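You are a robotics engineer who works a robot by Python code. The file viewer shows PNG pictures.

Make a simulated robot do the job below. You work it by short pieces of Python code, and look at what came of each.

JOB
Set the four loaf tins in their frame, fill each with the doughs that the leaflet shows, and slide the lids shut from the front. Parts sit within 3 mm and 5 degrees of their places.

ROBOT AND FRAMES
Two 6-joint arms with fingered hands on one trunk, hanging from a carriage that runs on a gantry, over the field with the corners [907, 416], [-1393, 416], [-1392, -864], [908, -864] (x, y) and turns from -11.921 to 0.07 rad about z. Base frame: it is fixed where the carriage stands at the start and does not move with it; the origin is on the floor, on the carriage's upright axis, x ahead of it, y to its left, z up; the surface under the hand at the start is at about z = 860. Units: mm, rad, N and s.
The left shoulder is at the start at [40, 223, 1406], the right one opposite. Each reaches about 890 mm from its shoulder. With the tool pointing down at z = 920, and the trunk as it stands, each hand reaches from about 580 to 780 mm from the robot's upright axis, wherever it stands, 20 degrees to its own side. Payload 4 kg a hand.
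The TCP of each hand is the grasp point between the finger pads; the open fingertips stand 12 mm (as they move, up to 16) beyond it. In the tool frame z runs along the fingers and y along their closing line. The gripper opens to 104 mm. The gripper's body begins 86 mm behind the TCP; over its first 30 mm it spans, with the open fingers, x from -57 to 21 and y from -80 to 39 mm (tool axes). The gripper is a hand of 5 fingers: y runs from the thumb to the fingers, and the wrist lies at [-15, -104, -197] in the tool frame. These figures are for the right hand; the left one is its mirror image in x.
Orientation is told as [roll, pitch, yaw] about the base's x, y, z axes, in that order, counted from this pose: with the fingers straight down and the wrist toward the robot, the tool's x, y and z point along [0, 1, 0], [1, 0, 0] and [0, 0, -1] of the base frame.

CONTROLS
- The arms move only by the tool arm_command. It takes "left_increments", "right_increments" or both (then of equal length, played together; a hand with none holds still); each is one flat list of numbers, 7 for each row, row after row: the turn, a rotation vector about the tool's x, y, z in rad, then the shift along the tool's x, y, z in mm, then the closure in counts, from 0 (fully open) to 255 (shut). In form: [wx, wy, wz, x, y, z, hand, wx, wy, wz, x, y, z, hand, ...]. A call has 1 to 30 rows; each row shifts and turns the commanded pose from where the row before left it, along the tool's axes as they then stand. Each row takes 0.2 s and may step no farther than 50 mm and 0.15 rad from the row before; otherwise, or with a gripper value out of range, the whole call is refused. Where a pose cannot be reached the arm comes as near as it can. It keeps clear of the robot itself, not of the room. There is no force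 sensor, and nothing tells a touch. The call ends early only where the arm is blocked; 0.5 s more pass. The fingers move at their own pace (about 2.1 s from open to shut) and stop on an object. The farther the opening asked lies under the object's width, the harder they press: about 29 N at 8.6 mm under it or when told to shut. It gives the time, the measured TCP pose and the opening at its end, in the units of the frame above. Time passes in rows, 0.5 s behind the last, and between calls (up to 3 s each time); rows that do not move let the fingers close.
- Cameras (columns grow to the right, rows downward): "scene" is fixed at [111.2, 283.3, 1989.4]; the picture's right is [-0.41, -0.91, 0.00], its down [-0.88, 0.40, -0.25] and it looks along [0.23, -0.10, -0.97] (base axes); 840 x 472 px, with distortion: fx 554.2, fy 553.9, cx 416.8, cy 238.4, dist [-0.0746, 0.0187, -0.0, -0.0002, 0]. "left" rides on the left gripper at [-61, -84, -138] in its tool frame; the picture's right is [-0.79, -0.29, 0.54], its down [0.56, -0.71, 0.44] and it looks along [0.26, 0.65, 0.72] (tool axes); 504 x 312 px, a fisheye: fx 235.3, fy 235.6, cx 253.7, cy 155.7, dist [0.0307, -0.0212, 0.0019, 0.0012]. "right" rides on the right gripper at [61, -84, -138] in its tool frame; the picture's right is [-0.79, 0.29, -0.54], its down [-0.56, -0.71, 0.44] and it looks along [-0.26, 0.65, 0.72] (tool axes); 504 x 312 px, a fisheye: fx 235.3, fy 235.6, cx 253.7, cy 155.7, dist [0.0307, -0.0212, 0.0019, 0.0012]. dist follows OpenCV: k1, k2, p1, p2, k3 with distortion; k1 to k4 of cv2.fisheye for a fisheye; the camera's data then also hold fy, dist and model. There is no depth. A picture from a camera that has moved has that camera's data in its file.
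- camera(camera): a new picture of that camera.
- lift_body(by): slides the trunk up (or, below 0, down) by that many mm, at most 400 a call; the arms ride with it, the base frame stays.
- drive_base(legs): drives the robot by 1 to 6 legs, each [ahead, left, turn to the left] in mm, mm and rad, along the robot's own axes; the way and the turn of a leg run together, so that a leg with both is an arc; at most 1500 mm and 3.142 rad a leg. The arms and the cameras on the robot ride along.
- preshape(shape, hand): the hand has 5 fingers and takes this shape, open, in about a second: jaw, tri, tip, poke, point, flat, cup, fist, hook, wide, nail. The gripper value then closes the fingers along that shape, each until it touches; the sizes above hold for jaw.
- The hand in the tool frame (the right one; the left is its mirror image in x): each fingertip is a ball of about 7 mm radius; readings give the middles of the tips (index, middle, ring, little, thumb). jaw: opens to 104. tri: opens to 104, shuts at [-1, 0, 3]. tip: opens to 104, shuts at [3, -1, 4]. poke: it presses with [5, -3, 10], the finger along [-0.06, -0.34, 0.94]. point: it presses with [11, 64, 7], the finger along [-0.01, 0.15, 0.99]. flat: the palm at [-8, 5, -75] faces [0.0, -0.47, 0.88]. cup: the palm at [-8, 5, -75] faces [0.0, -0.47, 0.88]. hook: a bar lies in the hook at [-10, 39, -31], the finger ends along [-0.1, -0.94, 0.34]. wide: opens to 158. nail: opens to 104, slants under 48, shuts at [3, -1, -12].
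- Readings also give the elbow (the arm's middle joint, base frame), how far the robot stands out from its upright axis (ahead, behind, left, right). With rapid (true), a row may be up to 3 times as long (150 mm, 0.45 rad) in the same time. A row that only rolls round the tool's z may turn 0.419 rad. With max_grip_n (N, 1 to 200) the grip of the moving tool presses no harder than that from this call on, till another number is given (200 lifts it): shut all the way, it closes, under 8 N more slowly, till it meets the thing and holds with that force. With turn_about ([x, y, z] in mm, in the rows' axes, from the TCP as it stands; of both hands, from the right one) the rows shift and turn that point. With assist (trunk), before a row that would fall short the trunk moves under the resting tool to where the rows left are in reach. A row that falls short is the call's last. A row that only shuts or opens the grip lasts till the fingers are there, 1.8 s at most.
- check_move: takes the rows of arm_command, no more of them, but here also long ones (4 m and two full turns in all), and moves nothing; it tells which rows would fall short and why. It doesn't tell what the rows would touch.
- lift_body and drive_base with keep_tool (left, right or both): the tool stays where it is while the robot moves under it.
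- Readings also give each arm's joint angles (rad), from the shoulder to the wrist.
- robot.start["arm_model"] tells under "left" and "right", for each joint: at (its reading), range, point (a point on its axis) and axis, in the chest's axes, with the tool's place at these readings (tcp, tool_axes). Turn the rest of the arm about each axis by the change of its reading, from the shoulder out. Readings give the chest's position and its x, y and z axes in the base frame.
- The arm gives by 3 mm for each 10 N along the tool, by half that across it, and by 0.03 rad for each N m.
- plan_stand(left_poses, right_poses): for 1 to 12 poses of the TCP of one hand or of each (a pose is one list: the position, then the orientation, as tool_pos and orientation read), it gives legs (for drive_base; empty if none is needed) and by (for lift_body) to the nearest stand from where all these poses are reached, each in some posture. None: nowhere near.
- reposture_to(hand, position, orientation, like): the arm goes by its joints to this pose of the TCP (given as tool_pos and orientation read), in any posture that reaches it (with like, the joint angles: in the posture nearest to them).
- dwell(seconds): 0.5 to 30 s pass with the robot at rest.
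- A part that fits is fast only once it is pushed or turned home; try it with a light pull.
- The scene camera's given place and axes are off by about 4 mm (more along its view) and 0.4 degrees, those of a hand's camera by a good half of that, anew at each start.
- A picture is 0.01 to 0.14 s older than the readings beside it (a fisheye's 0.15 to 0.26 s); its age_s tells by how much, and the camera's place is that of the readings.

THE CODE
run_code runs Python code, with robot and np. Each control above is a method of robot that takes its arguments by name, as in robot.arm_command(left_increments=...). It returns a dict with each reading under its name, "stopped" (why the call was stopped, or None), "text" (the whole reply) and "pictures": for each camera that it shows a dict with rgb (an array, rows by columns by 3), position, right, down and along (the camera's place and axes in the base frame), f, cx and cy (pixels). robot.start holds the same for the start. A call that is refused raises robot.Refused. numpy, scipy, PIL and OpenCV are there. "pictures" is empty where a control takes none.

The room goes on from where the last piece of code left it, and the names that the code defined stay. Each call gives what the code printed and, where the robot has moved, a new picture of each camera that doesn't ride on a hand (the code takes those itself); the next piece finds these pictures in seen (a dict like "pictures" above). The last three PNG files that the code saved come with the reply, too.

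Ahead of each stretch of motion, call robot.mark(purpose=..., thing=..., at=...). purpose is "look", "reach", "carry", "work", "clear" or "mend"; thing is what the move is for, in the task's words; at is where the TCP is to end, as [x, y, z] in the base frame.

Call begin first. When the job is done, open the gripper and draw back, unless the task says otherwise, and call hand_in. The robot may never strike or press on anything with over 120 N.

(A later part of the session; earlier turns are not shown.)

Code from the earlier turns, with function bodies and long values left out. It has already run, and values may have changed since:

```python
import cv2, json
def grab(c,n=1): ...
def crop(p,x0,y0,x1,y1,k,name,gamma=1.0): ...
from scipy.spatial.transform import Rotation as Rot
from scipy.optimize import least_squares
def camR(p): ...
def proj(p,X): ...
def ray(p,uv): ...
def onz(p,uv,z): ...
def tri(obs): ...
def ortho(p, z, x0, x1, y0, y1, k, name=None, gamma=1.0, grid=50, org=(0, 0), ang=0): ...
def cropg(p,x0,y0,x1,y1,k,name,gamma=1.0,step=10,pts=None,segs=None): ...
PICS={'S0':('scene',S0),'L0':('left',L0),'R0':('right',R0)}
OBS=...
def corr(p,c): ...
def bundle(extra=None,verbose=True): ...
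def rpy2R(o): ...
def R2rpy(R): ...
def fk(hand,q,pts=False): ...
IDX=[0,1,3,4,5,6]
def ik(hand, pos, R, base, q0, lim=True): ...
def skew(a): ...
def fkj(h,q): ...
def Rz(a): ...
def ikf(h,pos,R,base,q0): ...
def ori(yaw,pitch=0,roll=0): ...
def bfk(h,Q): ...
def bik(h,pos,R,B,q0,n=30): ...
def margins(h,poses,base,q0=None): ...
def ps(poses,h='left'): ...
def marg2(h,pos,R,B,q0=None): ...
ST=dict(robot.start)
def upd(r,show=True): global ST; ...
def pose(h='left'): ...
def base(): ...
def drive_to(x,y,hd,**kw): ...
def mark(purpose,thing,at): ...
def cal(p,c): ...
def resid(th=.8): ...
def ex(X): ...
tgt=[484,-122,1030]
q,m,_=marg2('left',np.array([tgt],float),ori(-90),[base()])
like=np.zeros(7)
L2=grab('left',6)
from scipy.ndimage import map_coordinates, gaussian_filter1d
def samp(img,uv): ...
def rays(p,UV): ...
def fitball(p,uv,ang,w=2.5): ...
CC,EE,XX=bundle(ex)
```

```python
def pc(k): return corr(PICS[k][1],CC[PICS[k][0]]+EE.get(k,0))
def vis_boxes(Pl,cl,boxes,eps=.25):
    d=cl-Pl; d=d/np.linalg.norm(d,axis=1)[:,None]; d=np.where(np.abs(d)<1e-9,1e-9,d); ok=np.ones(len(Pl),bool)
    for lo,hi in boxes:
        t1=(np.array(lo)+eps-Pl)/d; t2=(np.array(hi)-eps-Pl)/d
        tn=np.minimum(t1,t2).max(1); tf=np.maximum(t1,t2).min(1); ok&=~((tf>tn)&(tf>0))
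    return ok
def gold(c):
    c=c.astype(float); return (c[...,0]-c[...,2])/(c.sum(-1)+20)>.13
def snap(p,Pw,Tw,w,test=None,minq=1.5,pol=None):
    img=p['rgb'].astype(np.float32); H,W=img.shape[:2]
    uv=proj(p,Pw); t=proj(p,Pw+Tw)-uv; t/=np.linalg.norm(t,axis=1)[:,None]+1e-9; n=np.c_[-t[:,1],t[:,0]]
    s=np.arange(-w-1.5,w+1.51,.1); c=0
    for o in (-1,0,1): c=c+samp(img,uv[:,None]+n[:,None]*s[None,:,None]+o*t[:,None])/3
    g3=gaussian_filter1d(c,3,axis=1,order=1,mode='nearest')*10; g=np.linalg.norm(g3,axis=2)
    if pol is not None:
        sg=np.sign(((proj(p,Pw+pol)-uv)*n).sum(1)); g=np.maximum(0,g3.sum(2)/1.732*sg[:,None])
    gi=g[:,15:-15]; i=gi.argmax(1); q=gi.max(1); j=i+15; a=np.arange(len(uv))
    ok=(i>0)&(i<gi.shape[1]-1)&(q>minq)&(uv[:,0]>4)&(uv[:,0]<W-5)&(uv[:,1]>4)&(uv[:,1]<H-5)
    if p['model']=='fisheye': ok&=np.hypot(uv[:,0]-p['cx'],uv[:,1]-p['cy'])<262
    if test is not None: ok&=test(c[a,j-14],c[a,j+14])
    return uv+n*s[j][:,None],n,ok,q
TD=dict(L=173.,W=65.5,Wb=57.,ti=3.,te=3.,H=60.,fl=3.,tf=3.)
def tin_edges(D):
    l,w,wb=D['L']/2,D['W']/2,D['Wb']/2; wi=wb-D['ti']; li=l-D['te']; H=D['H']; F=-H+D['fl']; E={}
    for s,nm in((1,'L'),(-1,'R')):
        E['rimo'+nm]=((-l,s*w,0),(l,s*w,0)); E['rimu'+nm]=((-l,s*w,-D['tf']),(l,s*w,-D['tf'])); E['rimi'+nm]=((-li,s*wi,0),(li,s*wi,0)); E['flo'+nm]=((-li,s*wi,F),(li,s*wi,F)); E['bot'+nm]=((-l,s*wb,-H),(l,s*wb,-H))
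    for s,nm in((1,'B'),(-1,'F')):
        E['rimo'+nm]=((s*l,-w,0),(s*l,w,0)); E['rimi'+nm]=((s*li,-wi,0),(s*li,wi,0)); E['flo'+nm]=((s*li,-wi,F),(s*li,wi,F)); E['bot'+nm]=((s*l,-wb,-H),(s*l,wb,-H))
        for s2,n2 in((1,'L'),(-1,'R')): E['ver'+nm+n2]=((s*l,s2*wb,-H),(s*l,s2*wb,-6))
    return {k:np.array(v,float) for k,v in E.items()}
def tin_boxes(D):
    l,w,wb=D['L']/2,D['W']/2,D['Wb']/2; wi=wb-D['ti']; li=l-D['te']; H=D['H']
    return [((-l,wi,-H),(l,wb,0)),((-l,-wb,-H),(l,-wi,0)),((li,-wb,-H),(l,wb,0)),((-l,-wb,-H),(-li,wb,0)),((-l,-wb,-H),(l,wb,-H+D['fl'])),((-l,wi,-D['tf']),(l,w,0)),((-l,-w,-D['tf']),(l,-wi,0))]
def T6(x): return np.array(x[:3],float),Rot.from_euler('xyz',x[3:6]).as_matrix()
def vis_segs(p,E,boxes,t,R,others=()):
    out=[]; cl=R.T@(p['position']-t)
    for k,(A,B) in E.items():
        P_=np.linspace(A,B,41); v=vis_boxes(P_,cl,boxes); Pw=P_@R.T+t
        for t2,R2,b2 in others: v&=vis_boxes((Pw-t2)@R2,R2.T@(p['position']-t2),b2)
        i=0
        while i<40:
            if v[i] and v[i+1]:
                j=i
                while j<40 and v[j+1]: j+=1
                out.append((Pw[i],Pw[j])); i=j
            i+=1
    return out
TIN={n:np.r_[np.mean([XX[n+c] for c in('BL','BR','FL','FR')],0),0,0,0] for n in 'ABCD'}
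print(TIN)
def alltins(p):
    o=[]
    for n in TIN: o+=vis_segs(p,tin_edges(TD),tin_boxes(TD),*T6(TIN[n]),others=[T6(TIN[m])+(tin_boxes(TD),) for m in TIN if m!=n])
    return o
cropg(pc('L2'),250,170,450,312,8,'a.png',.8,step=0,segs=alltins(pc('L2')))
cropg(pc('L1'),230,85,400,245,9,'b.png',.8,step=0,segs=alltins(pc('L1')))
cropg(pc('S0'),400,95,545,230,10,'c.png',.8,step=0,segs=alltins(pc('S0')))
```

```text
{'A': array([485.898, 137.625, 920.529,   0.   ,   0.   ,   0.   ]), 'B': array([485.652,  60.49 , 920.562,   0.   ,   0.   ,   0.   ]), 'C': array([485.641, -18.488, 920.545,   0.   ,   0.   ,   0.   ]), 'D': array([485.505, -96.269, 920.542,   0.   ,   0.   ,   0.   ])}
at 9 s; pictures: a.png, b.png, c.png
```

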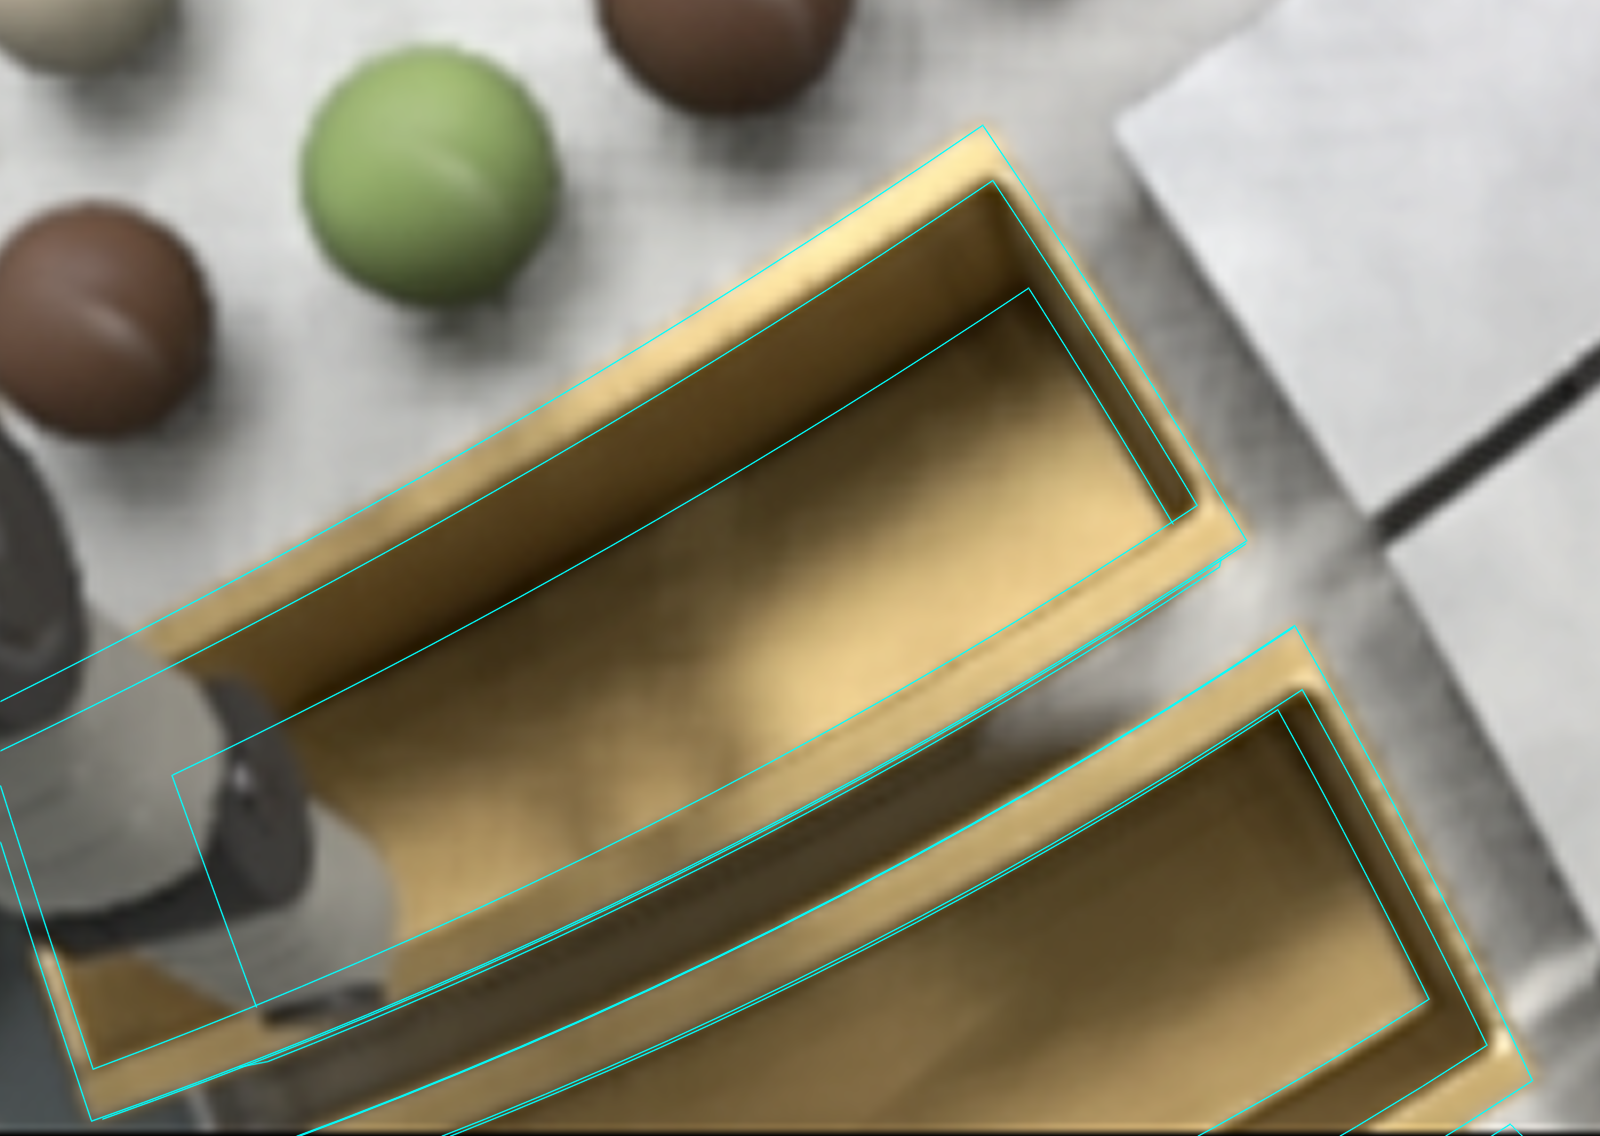

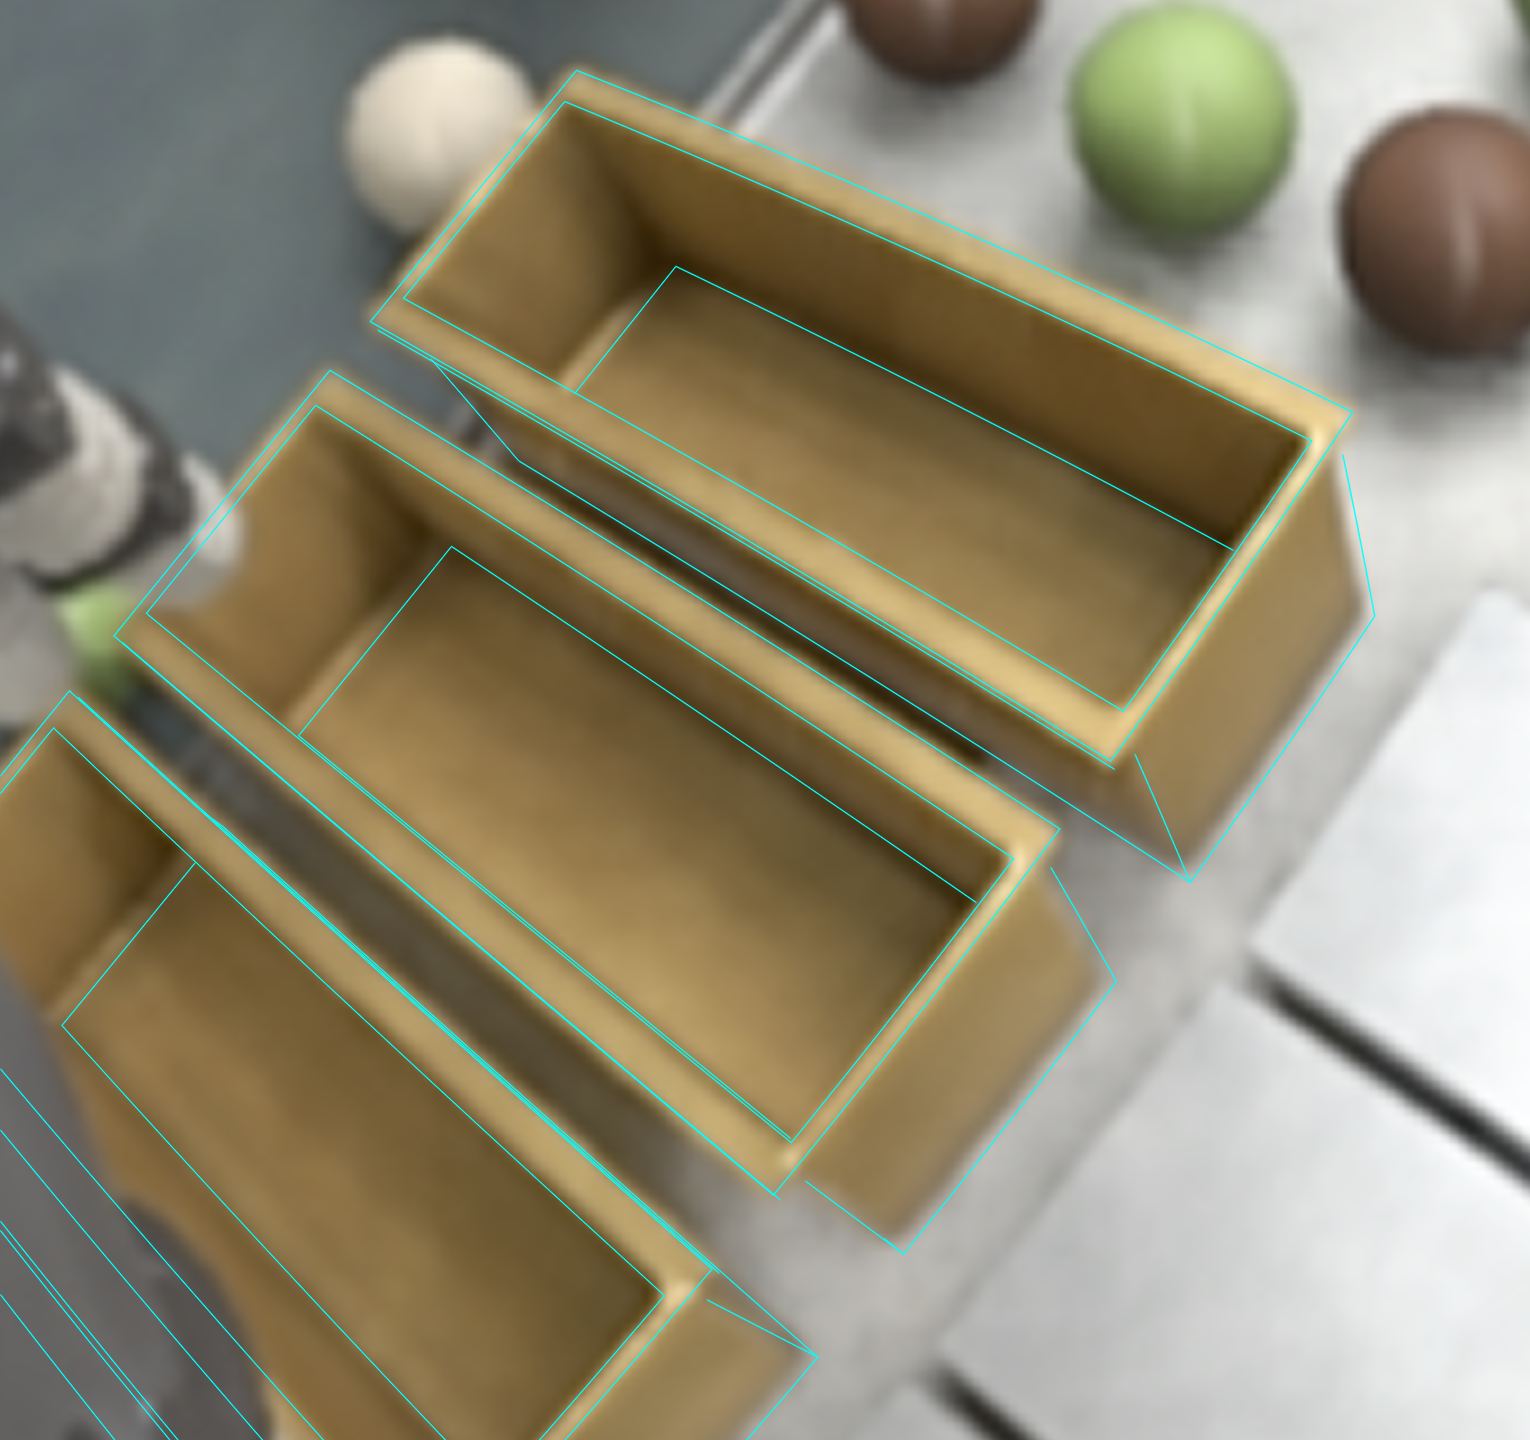

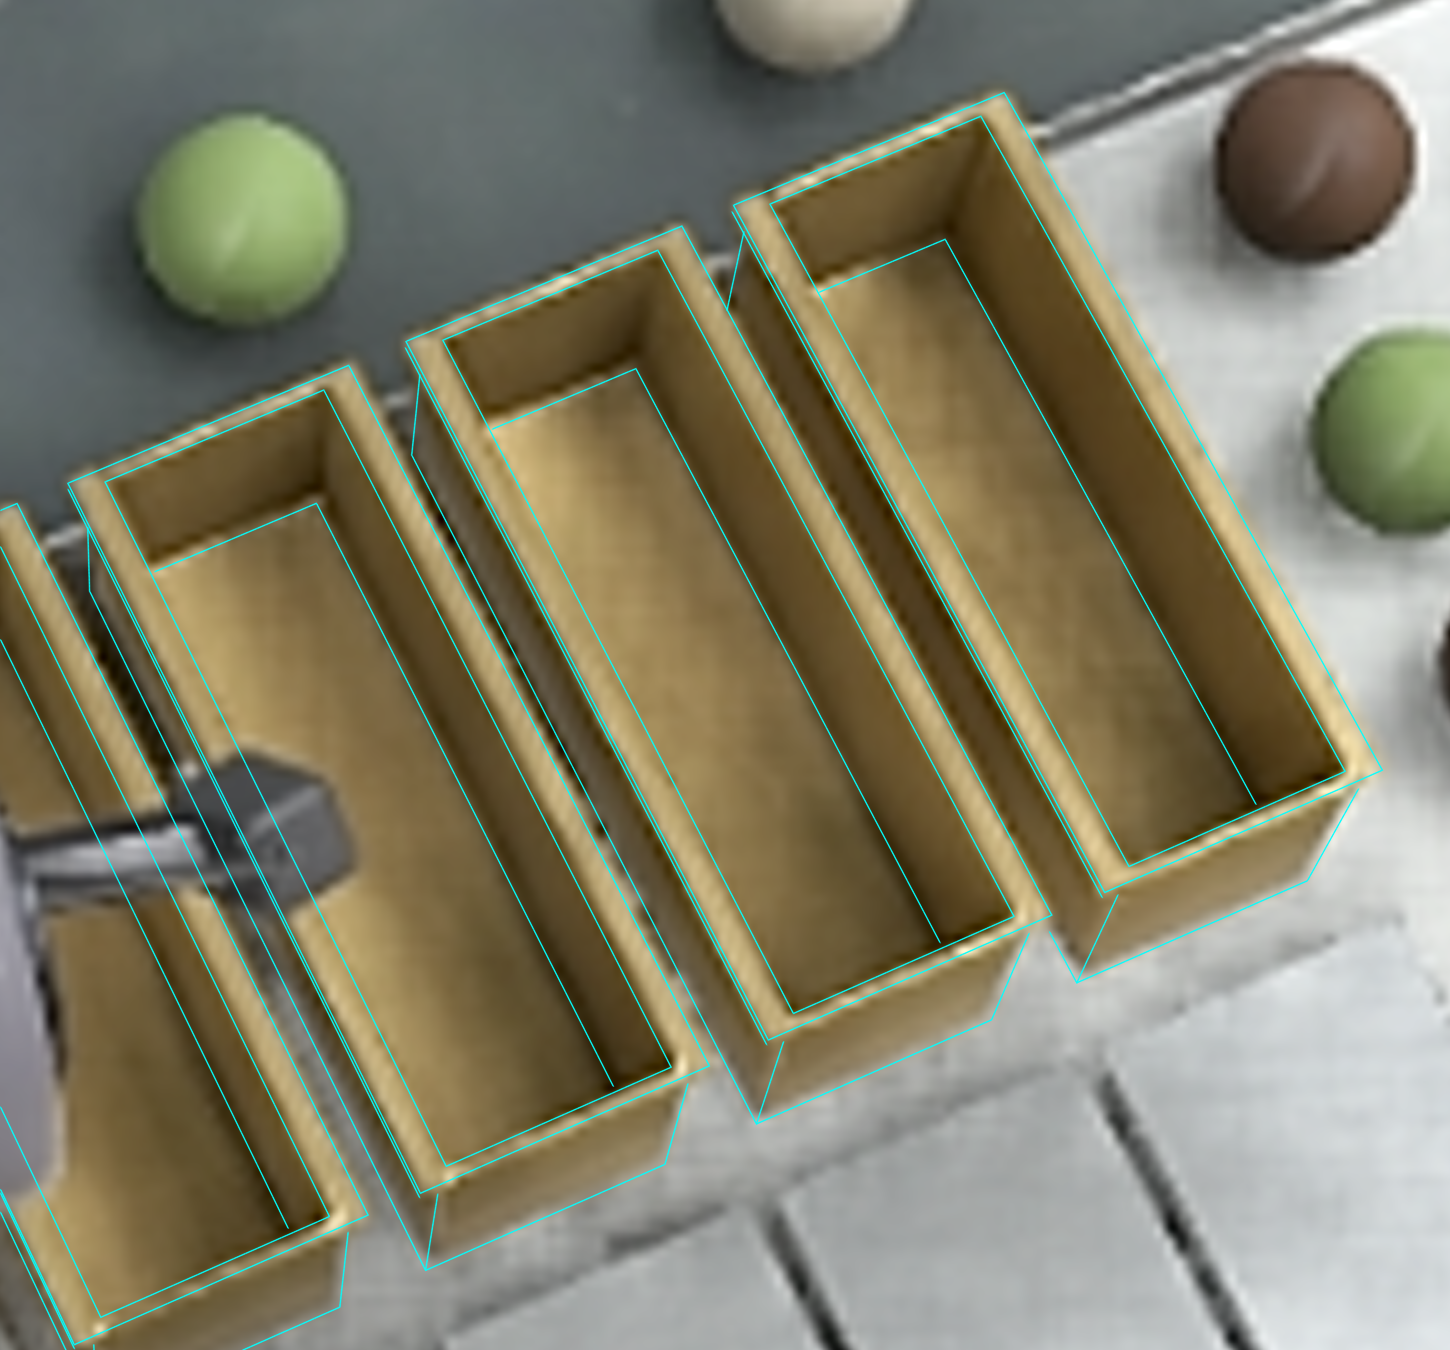

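```python
def tin_test(k):
    if k[:4]=='rimi' or k[:3]=='flo': return lambda a,b: gold(a)&gold(b)
    return lambda a,b: gold(a)|gold(b)
def collect(p,E,boxes,x,w,others=(),testf=None,skip=(),step=5,polf=None,maskf=None):
    t,R=T6(x); cl=R.T@(p['position']-t); out=[]
    for k,(A,B) in E.items():
        if any(k.startswith(s) for s in skip): continue
        Ln=np.linalg.norm(B-A); m=min(.2,4/Ln); s=np.linspace(m,1-m,max(3,int(Ln/step))); Pl=A+s[:,None]*(B-A); Pw=Pl@R.T+t
        v=vis_boxes(Pl,cl,boxes)
        for t2,R2,b2 in others: v&=vis_boxes((Pw-t2)@R2,R2.T@(p['position']-t2),b2)
        if maskf is not None: v&=maskf(p,Pw)
        if v.sum()<2: continue
        pol=None if polf is None else polf(k)
        uv,n,ok,q=snap(p,Pw[v],R@(B-A)/Ln,w,testf(k) if testf else None,pol=None if pol is None else R@pol)
        if ok.sum()>=2: out.append((k,s[v][ok],uv[ok],n[ok],np.minimum(1,q[ok]/8)))
    return out
def eres(p,E,x,col):
    t,R=T6(x)
    if not col: return np.zeros(0)
    Pl=np.concatenate([E[k][0]+s[:,None]*(E[k][1]-E[k][0]) for k,s,_,_,_ in col])
    uv=np.concatenate([c[2] for c in col]); n=np.concatenate([c[3] for c in col]); wt=np.concatenate([c[4] for c in col])
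    return wt*((proj(p,Pl@R.T+t)-uv)*n).sum(1)
TD.update(H=55.,Wb=56.)
dk=['L','W','Wb','ti','te','H','fl']; views=['S0','L0','R0','L1','L2']; PV={k:pc(k) for k in views}
for w in (1.8,1.3,1.0):
    cols={(k,n):collect(PV[k],tin_edges(TD),tin_boxes(TD),TIN[n],w,[T6(TIN[m])+(tin_boxes(TD),) for m in TIN if m!=n],tin_test,skip=['rimu']) for k in views for n in TIN}
    def un(v):
        D=dict(TD); D.update(zip(dk,v[:7])); return D,{n:np.array([v[8+3*i],v[9+3*i],v[7],0,0,v[10+3*i]]) for i,n in enumerate(TIN)}
    def f(v):
        D,T=un(v); E=tin_edges(D); return np.concatenate([eres(PV[k],E,T[n],c) for (k,n),c in cols.items()])
    s=least_squares(f,np.r_[[TD[k] for k in dk],TIN['A'][2],np.ravel([TIN[n][[0,1,5]] for n in TIN])],loss='cauchy',f_scale=.3,x_scale='jac')
    TD,TIN=un(s.x); print({k:round(float(v),1) for k,v in TD.items()},np.median(np.abs(s.fun)),len(s.fun))
print(TIN)
cropg(pc('L1'),230,85,400,245,8,'b.png',.8,step=0,segs=alltins(pc('L1')))
```

```text
{'L': 171.7, 'W': 66.3, 'Wb': 55.8, 'ti': 1.7, 'te': 0.8, 'H': 60.6, 'fl': 2.9, 'tf': 3.0} 0.2045214449057032 3420
{'L': 171.3, 'W': 66.3, 'Wb': 56.2, 'ti': 1.8, 'te': 0.1, 'H': 61.9, 'fl': 2.5, 'tf': 3.0} 0.18555733571976146 3377
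{'L': 171.4, 'W': 66.3, 'Wb': 56.1, 'ti': 1.8, 'te': 0.1, 'H': 61.4, 'fl': 2.4, 'tf': 3.0} 0.18157676825386676 3109
{'A': array([487.1  , 137.729, 920.941,   0.   ,   0.   ,  -0.001]), 'B': array([486.979,  59.799, 920.941,   0.   ,   0.   ,  -0.   ]), 'C': array([486.712, -18.218, 920.941,   0.   ,   0.   ,   0.   ]), 'D': array([486.643, -96.087, 920.941,   0.   ,   0.   ,  -0.   ])}
at 9 s; pictures: b.png
```

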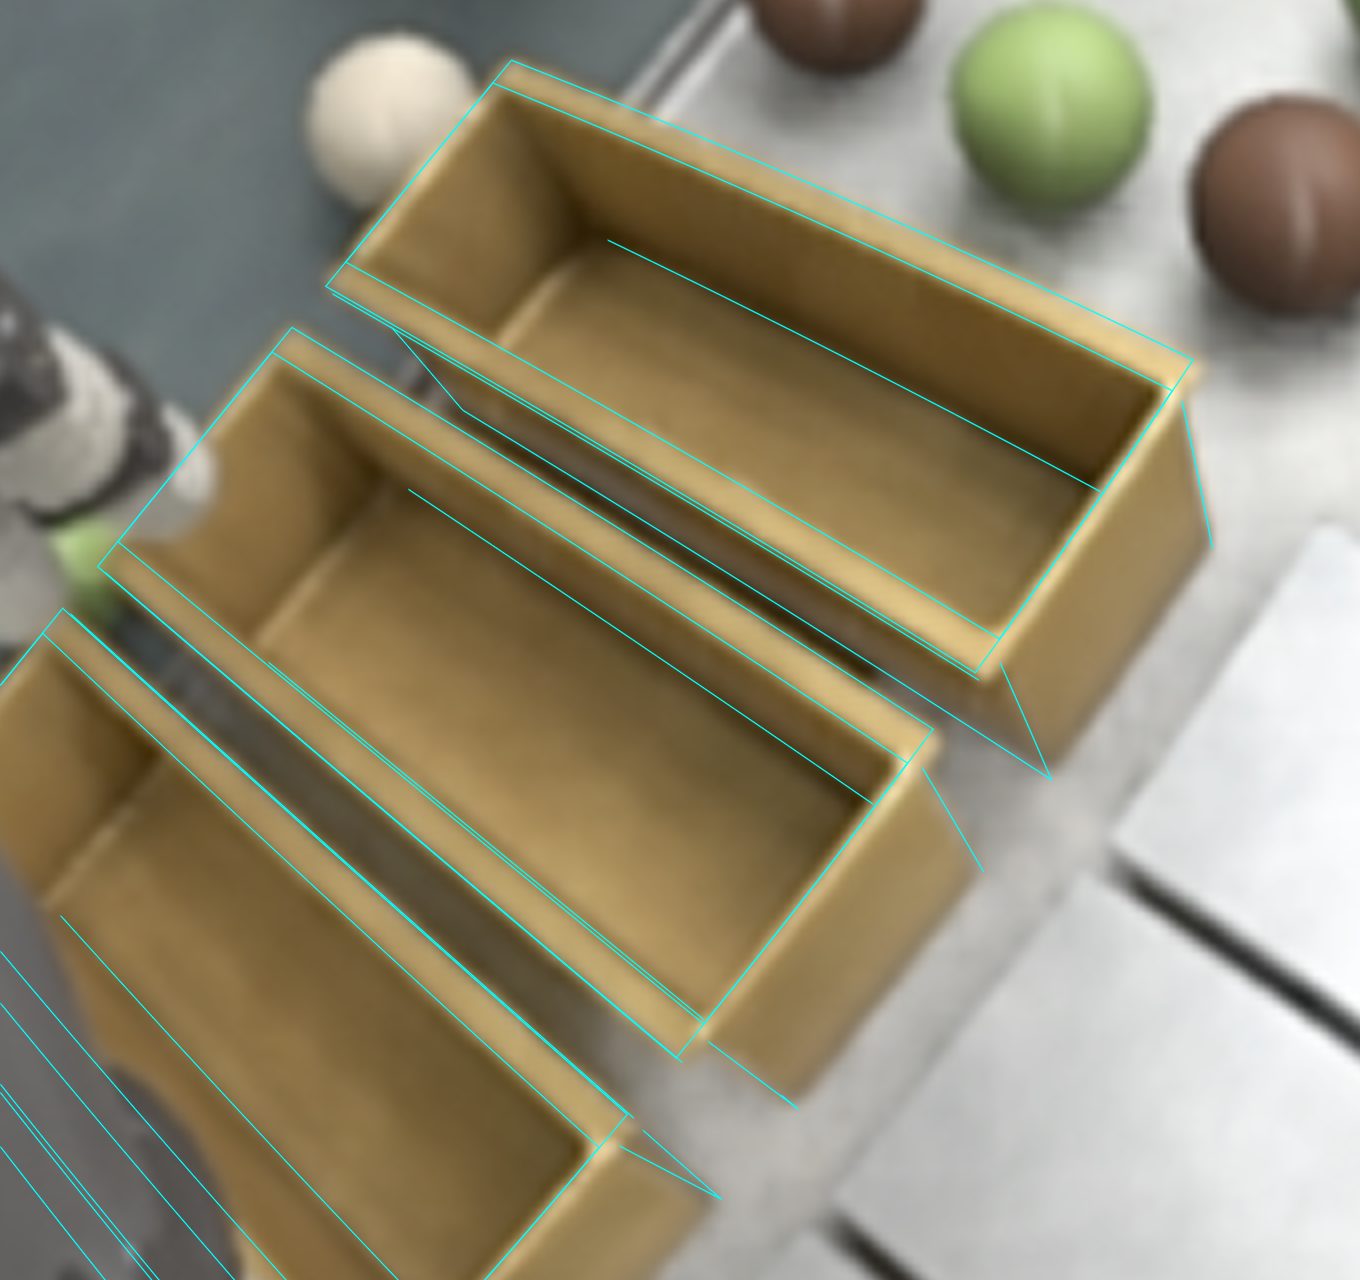

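```python
LUM=np.array([.4,.5,.1]); CHR=np.array([1.,.2,-1.2])
def snap(p,Pw,Tw,w,test=None,minq=1.5,pol=None,ch=None):
    img=p['rgb'].astype(np.float32); H,W=img.shape[:2]
    uv=proj(p,Pw); t=proj(p,Pw+Tw)-uv; t/=np.linalg.norm(t,axis=1)[:,None]+1e-9; n=np.c_[-t[:,1],t[:,0]]
    s=np.arange(-w-1.5,w+1.51,.1); c=0
    for o in (-1,0,1): c=c+samp(img,uv[:,None]+n[:,None]*s[None,:,None]+o*t[:,None])/3
    g3=gaussian_filter1d(c,3,axis=1,order=1,mode='nearest')*10; g=np.linalg.norm(g3,axis=2)
    if pol is not None:
        sg=np.sign(((proj(p,Pw+pol)-uv)*n).sum(1)); g=np.maximum(0,g3@(LUM if ch is None else ch)*sg[:,None])
    gi=g[:,15:-15]; i=gi.argmax(1); q=gi.max(1); j=i+15; a=np.arange(len(uv))
    ok=(i>0)&(i<gi.shape[1]-1)&(q>minq)&(uv[:,0]>4)&(uv[:,0]<W-5)&(uv[:,1]>4)&(uv[:,1]<H-5)
    if p['model']=='fisheye': ok&=np.hypot(uv[:,0]-p['cx'],uv[:,1]-p['cy'])<262
    if test is not None: ok&=test(c[a,j-14],c[a,j+14])
    return uv+n*s[j][:,None],n,ok,q
def collect(p,E,boxes,x,w,others=(),testf=None,skip=(),step=5,polf=None,maskf=None):
    t,R=T6(x); cl=R.T@(p['position']-t); out=[]
    for k,(A,B) in E.items():
        if any(k.startswith(s) for s in skip): continue
        Ln=np.linalg.norm(B-A); m=min(.2,4/Ln); s=np.linspace(m,1-m,max(3,int(Ln/step))); Pl=A+s[:,None]*(B-A); Pw=Pl@R.T+t
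        v=vis_boxes(Pl,cl,boxes)
        for t2,R2,b2 in others: v&=vis_boxes((Pw-t2)@R2,R2.T@(p['position']-t2),b2)
        if maskf is not None: v&=maskf(p,Pw)
        if v.sum()<2: continue
        pol,ch=(None,None) if polf is None else polf(k,cl)
        if isinstance(pol,str): continue
        uv,n,ok,q=snap(p,Pw[v],R@(B-A)/Ln,w,testf(k) if testf else None,pol=None if pol is None else R@np.array(pol,float),ch=ch)
        if ok.sum()>=2: out.append((k,s[v][ok],uv[ok],n[ok],np.minimum(1,q[ok]/8)))
    return out
OUT={'L':np.array([0,1.,0]),'R':np.array([0,-1.,0]),'B':np.array([1.,0,0]),'F':np.array([-1.,0,0])}
def tin_pol(k,cl):
    if k[:3]=='ver':
        a=OUT[k[3]]; b=OUT[k[4]]; fa=cl@a>TD['L']/2; fb=cl@b>TD['Wb']/2
        if fa==fb: return 'no',None
        return (-b if fa else -a),CHR
    o=OUT[k[-1]]; half=TD['L']/2 if k[-1] in 'BF' else TD['W']/2; facing=cl@o>half
    if k[:4]=='rimo':
        if facing: return ('no',None) if k[-1] in 'LR' else (-o,LUM)
        return -o,CHR
    if k[:4]=='rimu': return (-o,LUM) if facing else ('no',None)
    if k[:4]=='rimi': return ('no',None) if facing else (o,LUM)
    if k[:3]=='bot': return (-o,CHR) if cl@o>half+10 else ('no',None)
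    return 'no',None
TD.update(L=173,te=2.,ti=2.,H=60.); dk=['L','W','Wb','ti','te','H','tf']
for n in TIN: TIN[n][0]=485.7
for w in (1.8,1.3,1.0):
    cols={(k,n):collect(PV[k],tin_edges(TD),tin_boxes(TD),TIN[n],w,[T6(TIN[m])+(tin_boxes(TD),) for m in TIN if m!=n],tin_test,polf=tin_pol) for k in views for n in TIN}
    s=least_squares(f,np.r_[[TD[k] for k in dk],TIN['A'][2],np.ravel([TIN[n][[0,1,5]] for n in TIN])],loss='cauchy',f_scale=.3,x_scale='jac')
    TD,TIN=un(s.x); print({k:round(float(v),1) for k,v in TD.items()},np.median(np.abs(s.fun)),len(s.fun))
print(TIN)
for k in views:
    d={}
    for n in TIN:
        for c in cols[k,n]: d.setdefault(c[0],[]).extend(eres(PV[k],tin_edges(TD),TIN[n],[c]))
    print(k,{a:round(float(np.median(b)),2) for a,b in d.items()})
```

```text
{'L': 174.0, 'W': 66.2, 'Wb': 54.8, 'ti': 1.0, 'te': 3.8, 'H': 54.6, 'fl': 2.4, 'tf': 0.0} 0.16789650049583282 2256
{'L': 174.1, 'W': 66.2, 'Wb': 53.3, 'ti': 0.3, 'te': 4.1, 'H': 54.2, 'fl': 2.4, 'tf': -0.0} 0.17360385110244625 2192
{'L': 174.1, 'W': 66.2, 'Wb': 52.9, 'ti': 0.0, 'te': 4.1, 'H': 54.0, 'fl': 2.4, 'tf': -0.1} 0.17447615565612523 2146
{'A': array([486.117, 137.773, 920.447,   0.   ,   0.   ,  -0.002]), 'B': array([485.964,  59.682, 920.447,   0.   ,   0.   ,   0.001]), 'C': array([485.784, -18.256, 920.447,   0.   ,   0.   ,  -0.   ]), 'D': array([485.661, -96.257, 920.447,   0.   ,   0.   ,   0.   ])}
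S0 {'rimuL': -0.19, 'rimoR': 0.0, 'rimiR': -0.1, 'rimoB': 0.09, 'rimoF': 0.27, 'botF': 0.11, 'verFR': 0.04, 'botL': 0.04, 'verBL': -0.18}
L0 {'rimoL': 0.41, 'rimiL': -0.11, 'rimoR': 0.1, 'rimiR': 0.01, 'rimoB': -0.11, 'rimiB': -0.5, 'rimoF': -0.33, 'verFL': -0.1, 'verFR': -0.09, 'rimuL': 0.09, 'verBL': 0.01}
R0 {'rimoL': 0.09, 'rimiL': -0.2, 'rimuR': 0.01, 'rimoB': 0.15, 'rimiB': 0.1, 'verBR': 0.1, 'rimoF': 0.0, 'botR': -0.03, 'verFL': 0.17}
L1 {'rimoL': 0.12, 'rimiL': 0.1, 'rimoF': -0.02, 'verFL': -0.19, 'rimuR': -0.1, 'botR': -0.1, 'rimoB': -0.3, 'rimiB': 0.19, 'botF': -0.28, 'rimoR': 0.01, 'rimiR': 0.09, 'verFR': 0.41, 'rimuL': -0.01, 'botL': 0.7, 'verBL': -0.18}
L2 {'rimoR': -0.01, 'rimiR': -0.21, 'rimoF': 0.32, 'rimuL': -0.21, 'rimoB': 0.28, 'rimiB': -0.23}
at 9 s; pictures: none, as the robot has not moved
```

```python
from scipy.spatial.transform import Slerp
GRIP={'left':0,'right':0}
def dense(wps,blend=40):
    Pp=[np.array(w[0],float) for w in wps]; Rr=[Rot.from_matrix(w[1]) for w in wps]
    seg=[max(np.linalg.norm(Pp[i+1]-Pp[i]),300*(Rr[i].inv()*Rr[i+1]).magnitude(),1e-3) for i in range(len(Pp)-1)]
    s=np.r_[0,np.cumsum(seg)]; sl=Slerp(s,Rot.concatenate(Rr)); Pa=np.array(Pp)
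    lin=lambda u: np.array([np.interp(u,s,Pa[:,j]) for j in range(3)]).T
    u=np.linspace(0,s[-1],max(50,int(s[-1]*2))); X=lin(u); Q=sl(u).as_quat()
    for i in range(1,len(Pp)-1):
        b=min(wps[i][2] if len(wps[i])>2 else blend,seg[i-1]*.5 if i>1 else seg[i-1]*.9,seg[i]*.5 if i<len(Pp)-2 else seg[i]*.9)
        m=np.abs(u-s[i])<b
        if b<1 or not m.any(): continue
        t=((u[m]-s[i]+b)/(2*b))[:,None]; X[m]=(1-t)**2*lin(s[i]-b)+2*t*(1-t)*Pa[i]+t*t*lin(s[i]+b)
        a0=(Rr[i].inv()*sl(s[i]-b)).as_rotvec(); a1=(Rr[i].inv()*sl(s[i]+b)).as_rotvec()
        Q[m]=(Rr[i]*Rot.from_rotvec((1-t)**2*a0+t*t*a1)).as_quat()
    return X,Rot.from_quat(Q)
def sample(wps,v=45,v0=14,v1=8,acc=11,blend=40,nmin=1):
    X,Q=dense(wps,blend); d=np.maximum(np.linalg.norm(np.diff(X,axis=0),axis=1),(Q[:-1].inv()*Q[1:]).magnitude()*340); s=np.r_[0,np.cumsum(d)]
    vv=np.minimum(v,np.minimum(np.sqrt((v0/2)**2+2*acc*s),np.sqrt((v1/2)**2+2*acc*(s[-1]-s)))); t=np.r_[0,np.cumsum(d/((vv[1:]+vv[:-1])/2))]
    n=max(nmin,int(np.ceil(t[-1]))); t=t+np.arange(len(t))*1e-9; tt=np.linspace(0,t[-1],n+1)
    return np.array([np.interp(tt,t,X[:,j]) for j in range(3)]).T,Slerp(t,Q)(tt).as_matrix()
def torows(X,Rs,g):
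    g=np.broadcast_to(g,len(X)-1)
    return [list(map(float,Rot.from_matrix(Rs[i].T@Rs[i+1]).as_rotvec()))+list(map(float,Rs[i].T@(X[i+1]-X[i])))+[int(g[i])] for i in range(len(X)-1)]
def plan(wps,g=None,h='left',start=None,**kw):
    X,Rs=sample([start or pose(h)]+list(wps),**kw)
    if g is None: g=GRIP[h]
    if callable(g): g=[g(i,len(X)-1,X[i+1]) for i in range(len(X)-1)]
    return torows(X,Rs,g),X,Rs
def hold(n,g): return [[0.]*6+[int(g)] for i in range(n)]
def chk(rows,h='left'):
    while len(rows)>30:
        out=[]
        for i in range(0,len(rows)-1,2):
            a,b=rows[i],rows[i+1]; Ra=Rot.from_rotvec(a[:3]); out.append(list((Ra*Rot.from_rotvec(b[:3])).as_rotvec())+list(np.array(a[3:6])+Ra.apply(b[3:6]))+[b[6]])
        rows=out+([rows[-1]] if len(rows)%2 else [])
    r=robot.check_move(**{h+'_increments':[float(v) for x in rows for v in x]}); t=r['text'].split('\n')[0]
    return ('would fall short: none' in t or 'row ' not in t),t
def run(rows,h='left',check=True,show=True,**kw):
    if check:
        ok,t=chk(rows,h)
        if not ok: raise RuntimeError(t)
    for i in range(0,len(rows),30):
        r=upd(robot.arm_command(**{h+'_increments':[v for x in rows[i:i+30] for v in x]},**kw),show); GRIP[h]=rows[min(i+29,len(rows)-1)][6]
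        if r.get('stopped'): raise RuntimeError('stopped: '+str(r['stopped']))
    return r
def go(wps,g=None,h='left',**kw):
    rows,X,Rs=plan(wps,g,h,**kw); r=run(rows,h); print('   rows',len(rows),'err',(pose(h)[0]-X[-1]).round(1),np.degrees(Rot.from_matrix(pose(h)[1]@Rs[-1].T).as_rotvec()).round(2)); return r
def cl(w): return int(round(255*(1-w/104)))
tg=np.array([485.7,-123.6,908])
rows,X,Rs=plan([(tg,ori(-90))],cl(26),v=11,v1=6); print(len(rows),X[:,2]); print(chk(rows))
mark('reach','first loaf tin',tg)
r=run(rows); print(ST['left_fingertips'])
L3=grab('left',6)
TPD=lambda p,x,others=(): vis_segs(p,tin_edges(TD),tin_boxes(TD),*T6(x),others=others)
TD.update(Wb=56,ti=1.7,te=2.5,H=55,tf=1.5,L=173.5)
cropg(cal(L3,'left'),0,0,504,312,3,'a.png',.8,step=0,segs=TPD(cal(L3,'left'),TIN['D']))
```

```text
12 [1030.2   1020.443 1009.957  999.47   988.983  978.497  968.01   957.524  947.037  936.55   926.064  915.577  908.   ]
(False, 'every row is in reach')
Traceback (most recent call last):
  File "code23", line 54, in <module>
    r=run(rows); print(ST['left_fingertips'])
  File "code23", line 43, in run
    if not ok: raise RuntimeError(t)
               ^^^^^^^^^^^^^^^^^^^^^
RuntimeError: every row is in reach
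at 9 s; pictures: scene
```

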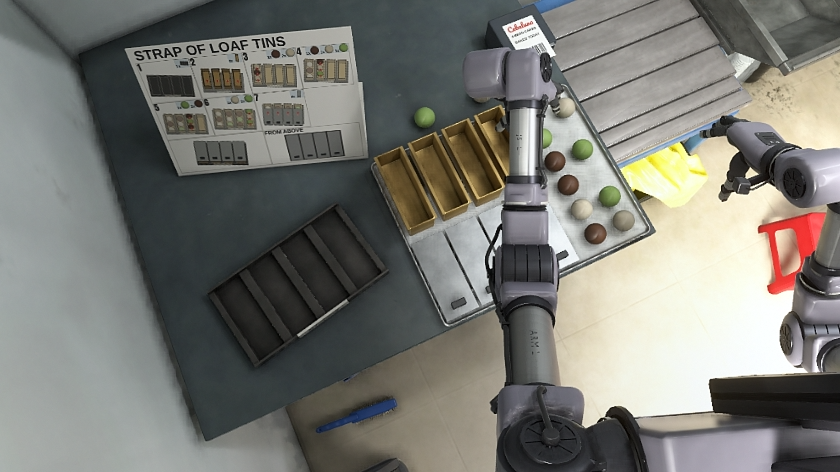

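```python
_chk=chk
def chk(rows,h='left'):
    ok,t=_chk(rows,h); return 'every row is in reach' in t,t
mark('reach','first loaf tin',tg)
r=run(rows); print(ST['left_fingertips'])
L3=grab('left',6)
TPD=lambda p,x,others=(): vis_segs(p,tin_edges(TD),tin_boxes(TD),*T6(x),others=others)
TD.update(Wb=56,ti=1.7,te=2.5,H=55,tf=1.5,L=173.5)
cropg(cal(L3,'left'),0,0,504,312,3,'a.png',.8,step=0,segs=TPD(cal(L3,'left'),TIN['D']))
```

```text
t 11.5 L [483.7, -122.5, 908.4] [  0.     0.06 -89.95] w 27.8 q [ 0.766 -0.119  0.768  0.513 -1.274 -1.215]
[[-7.9, 19.4, 4.6], [10.5, 21.1, 3.8], [25.7, -6.8, -55.1], [42.0, -9.5, -61.7], [0.2, -20.6, 2.8]]
at 11 s; pictures: scene, a.png
```

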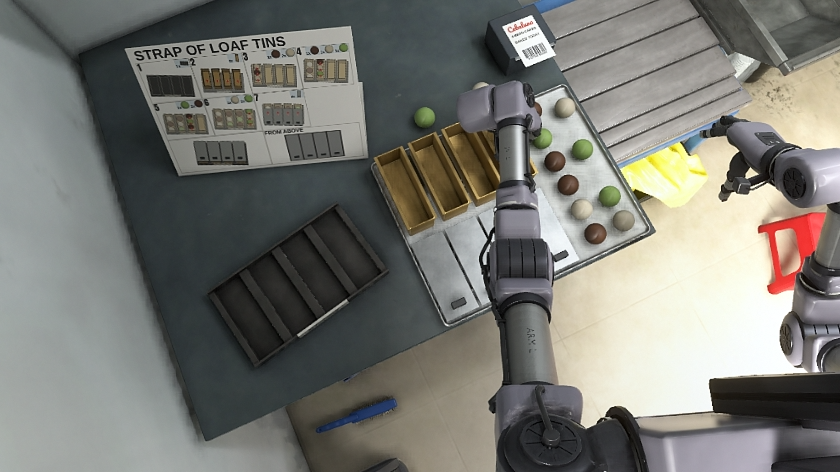

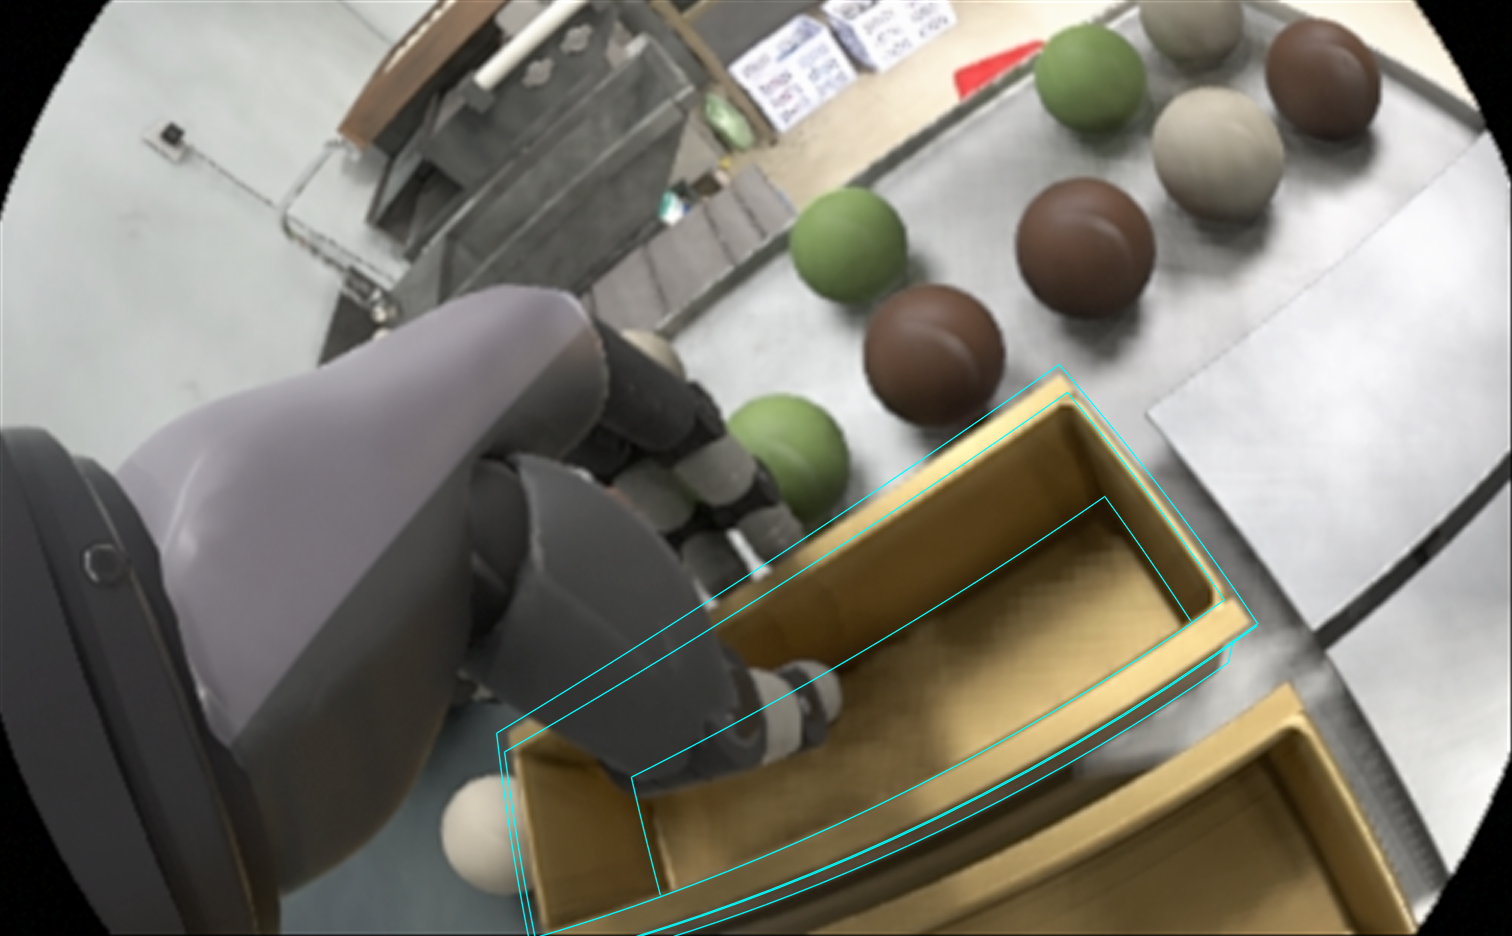

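```python
r=robot.camera(camera='left'); print(r['text']); p=r['pictures']['left']; print(p['position'],L3['position'],p['age_s'])
L3b=grab('left',6)
print(np.abs(L3b['rgb'].astype(int)-L3['rgb']).mean())
cropg(cal(L3b,'left'),140,0,504,312,4,'a.png',.8,segs=TPD(cal(L3b,'left'),TIN['D']),pts=[XX[k] for k in XX if k[0] in 'gwbl'])
```

```text
taken
[ 424.6  -39.5 1045.1] [ 424.6  -39.5 1045.1] 0.248
1.3781457739791072
at 11 s; pictures: a.png
```

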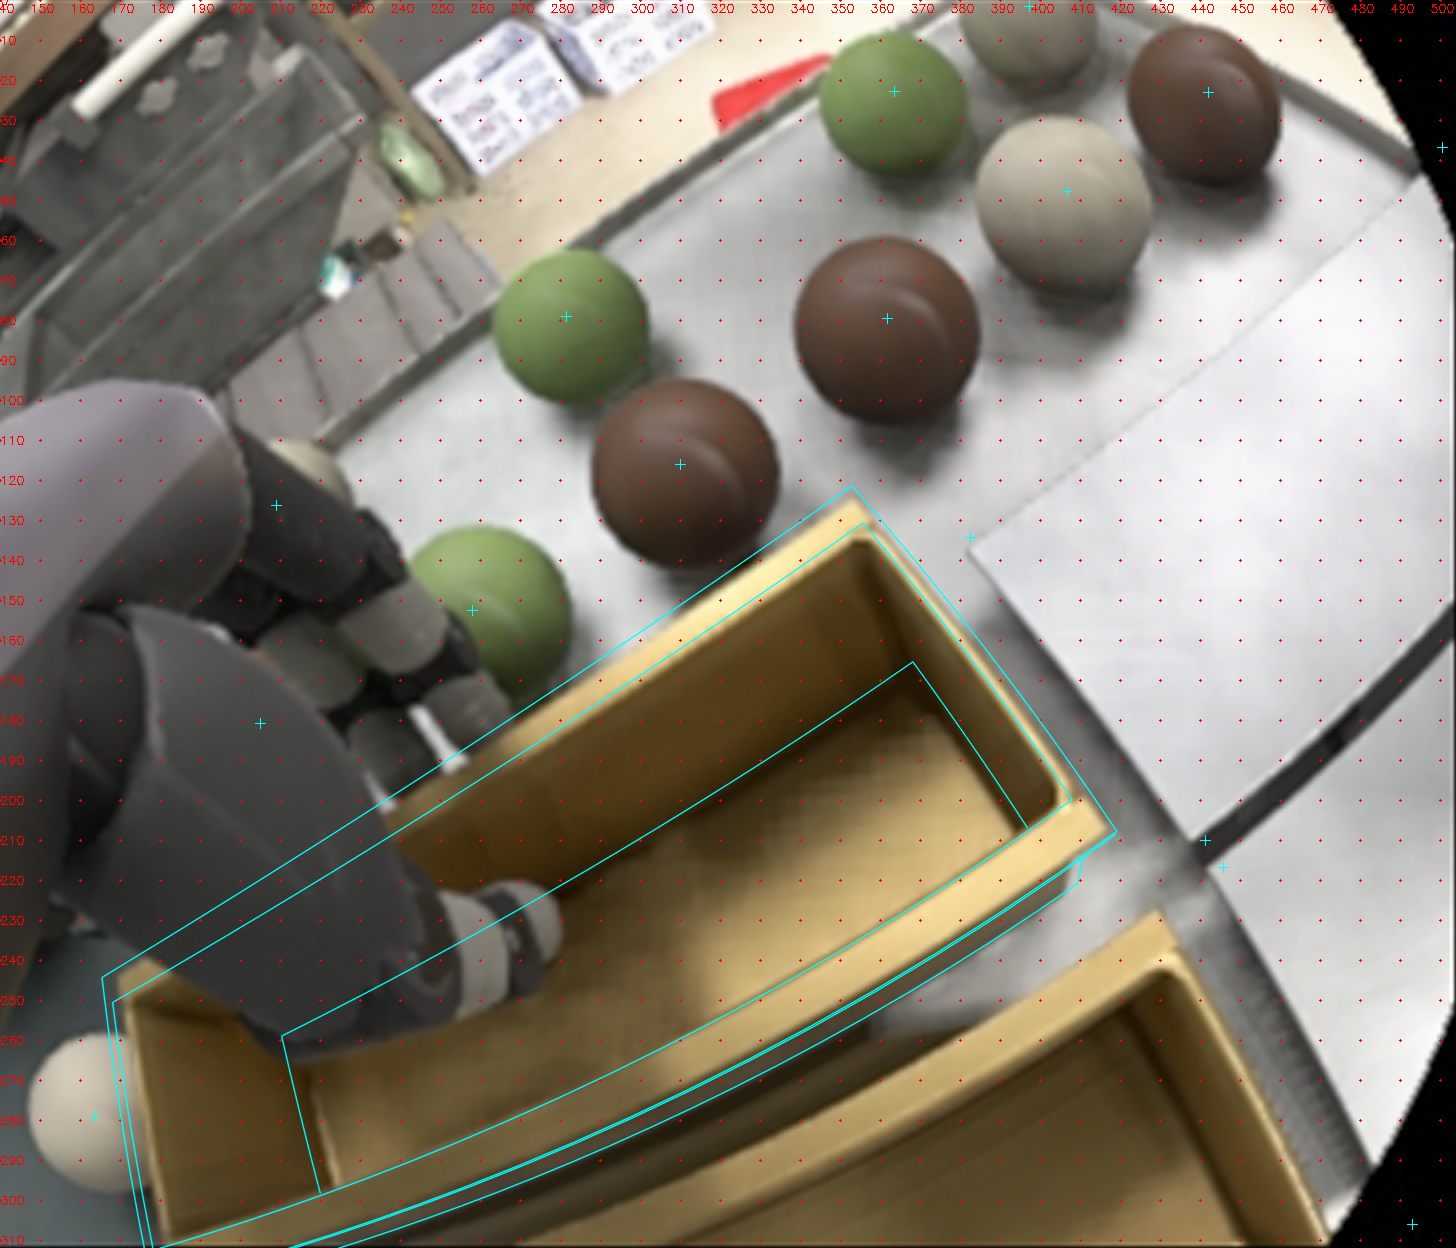

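```python
print([robot.camera(camera='left')['pictures']['left']['age_s'] for i in range(4)])
r=upd(robot.dwell(seconds=.5))
L3c=grab('left',6); print(L3c['position'],np.abs(L3c['rgb'].astype(int)-L3['rgb']).mean())
cropg(cal(L3c,'left'),140,0,504,312,4,'a.png',.8,segs=TPD(cal(L3c,'left'),TIN['D']),pts=[XX[k] for k in XX if k[0] in 'gwbl'])
```

```text
[0.248, 0.248, 0.248, 0.248]
t 12.0 L [483.8, -122.4, 908.6] [  0.11   0.06 -89.95] w 27.8 q [ 0.764 -0.119  0.771  0.513 -1.276 -1.213]
[ 424.6  -39.4 1045.2] 8.139221696513363
at 12 s; pictures: scene, a.png
```

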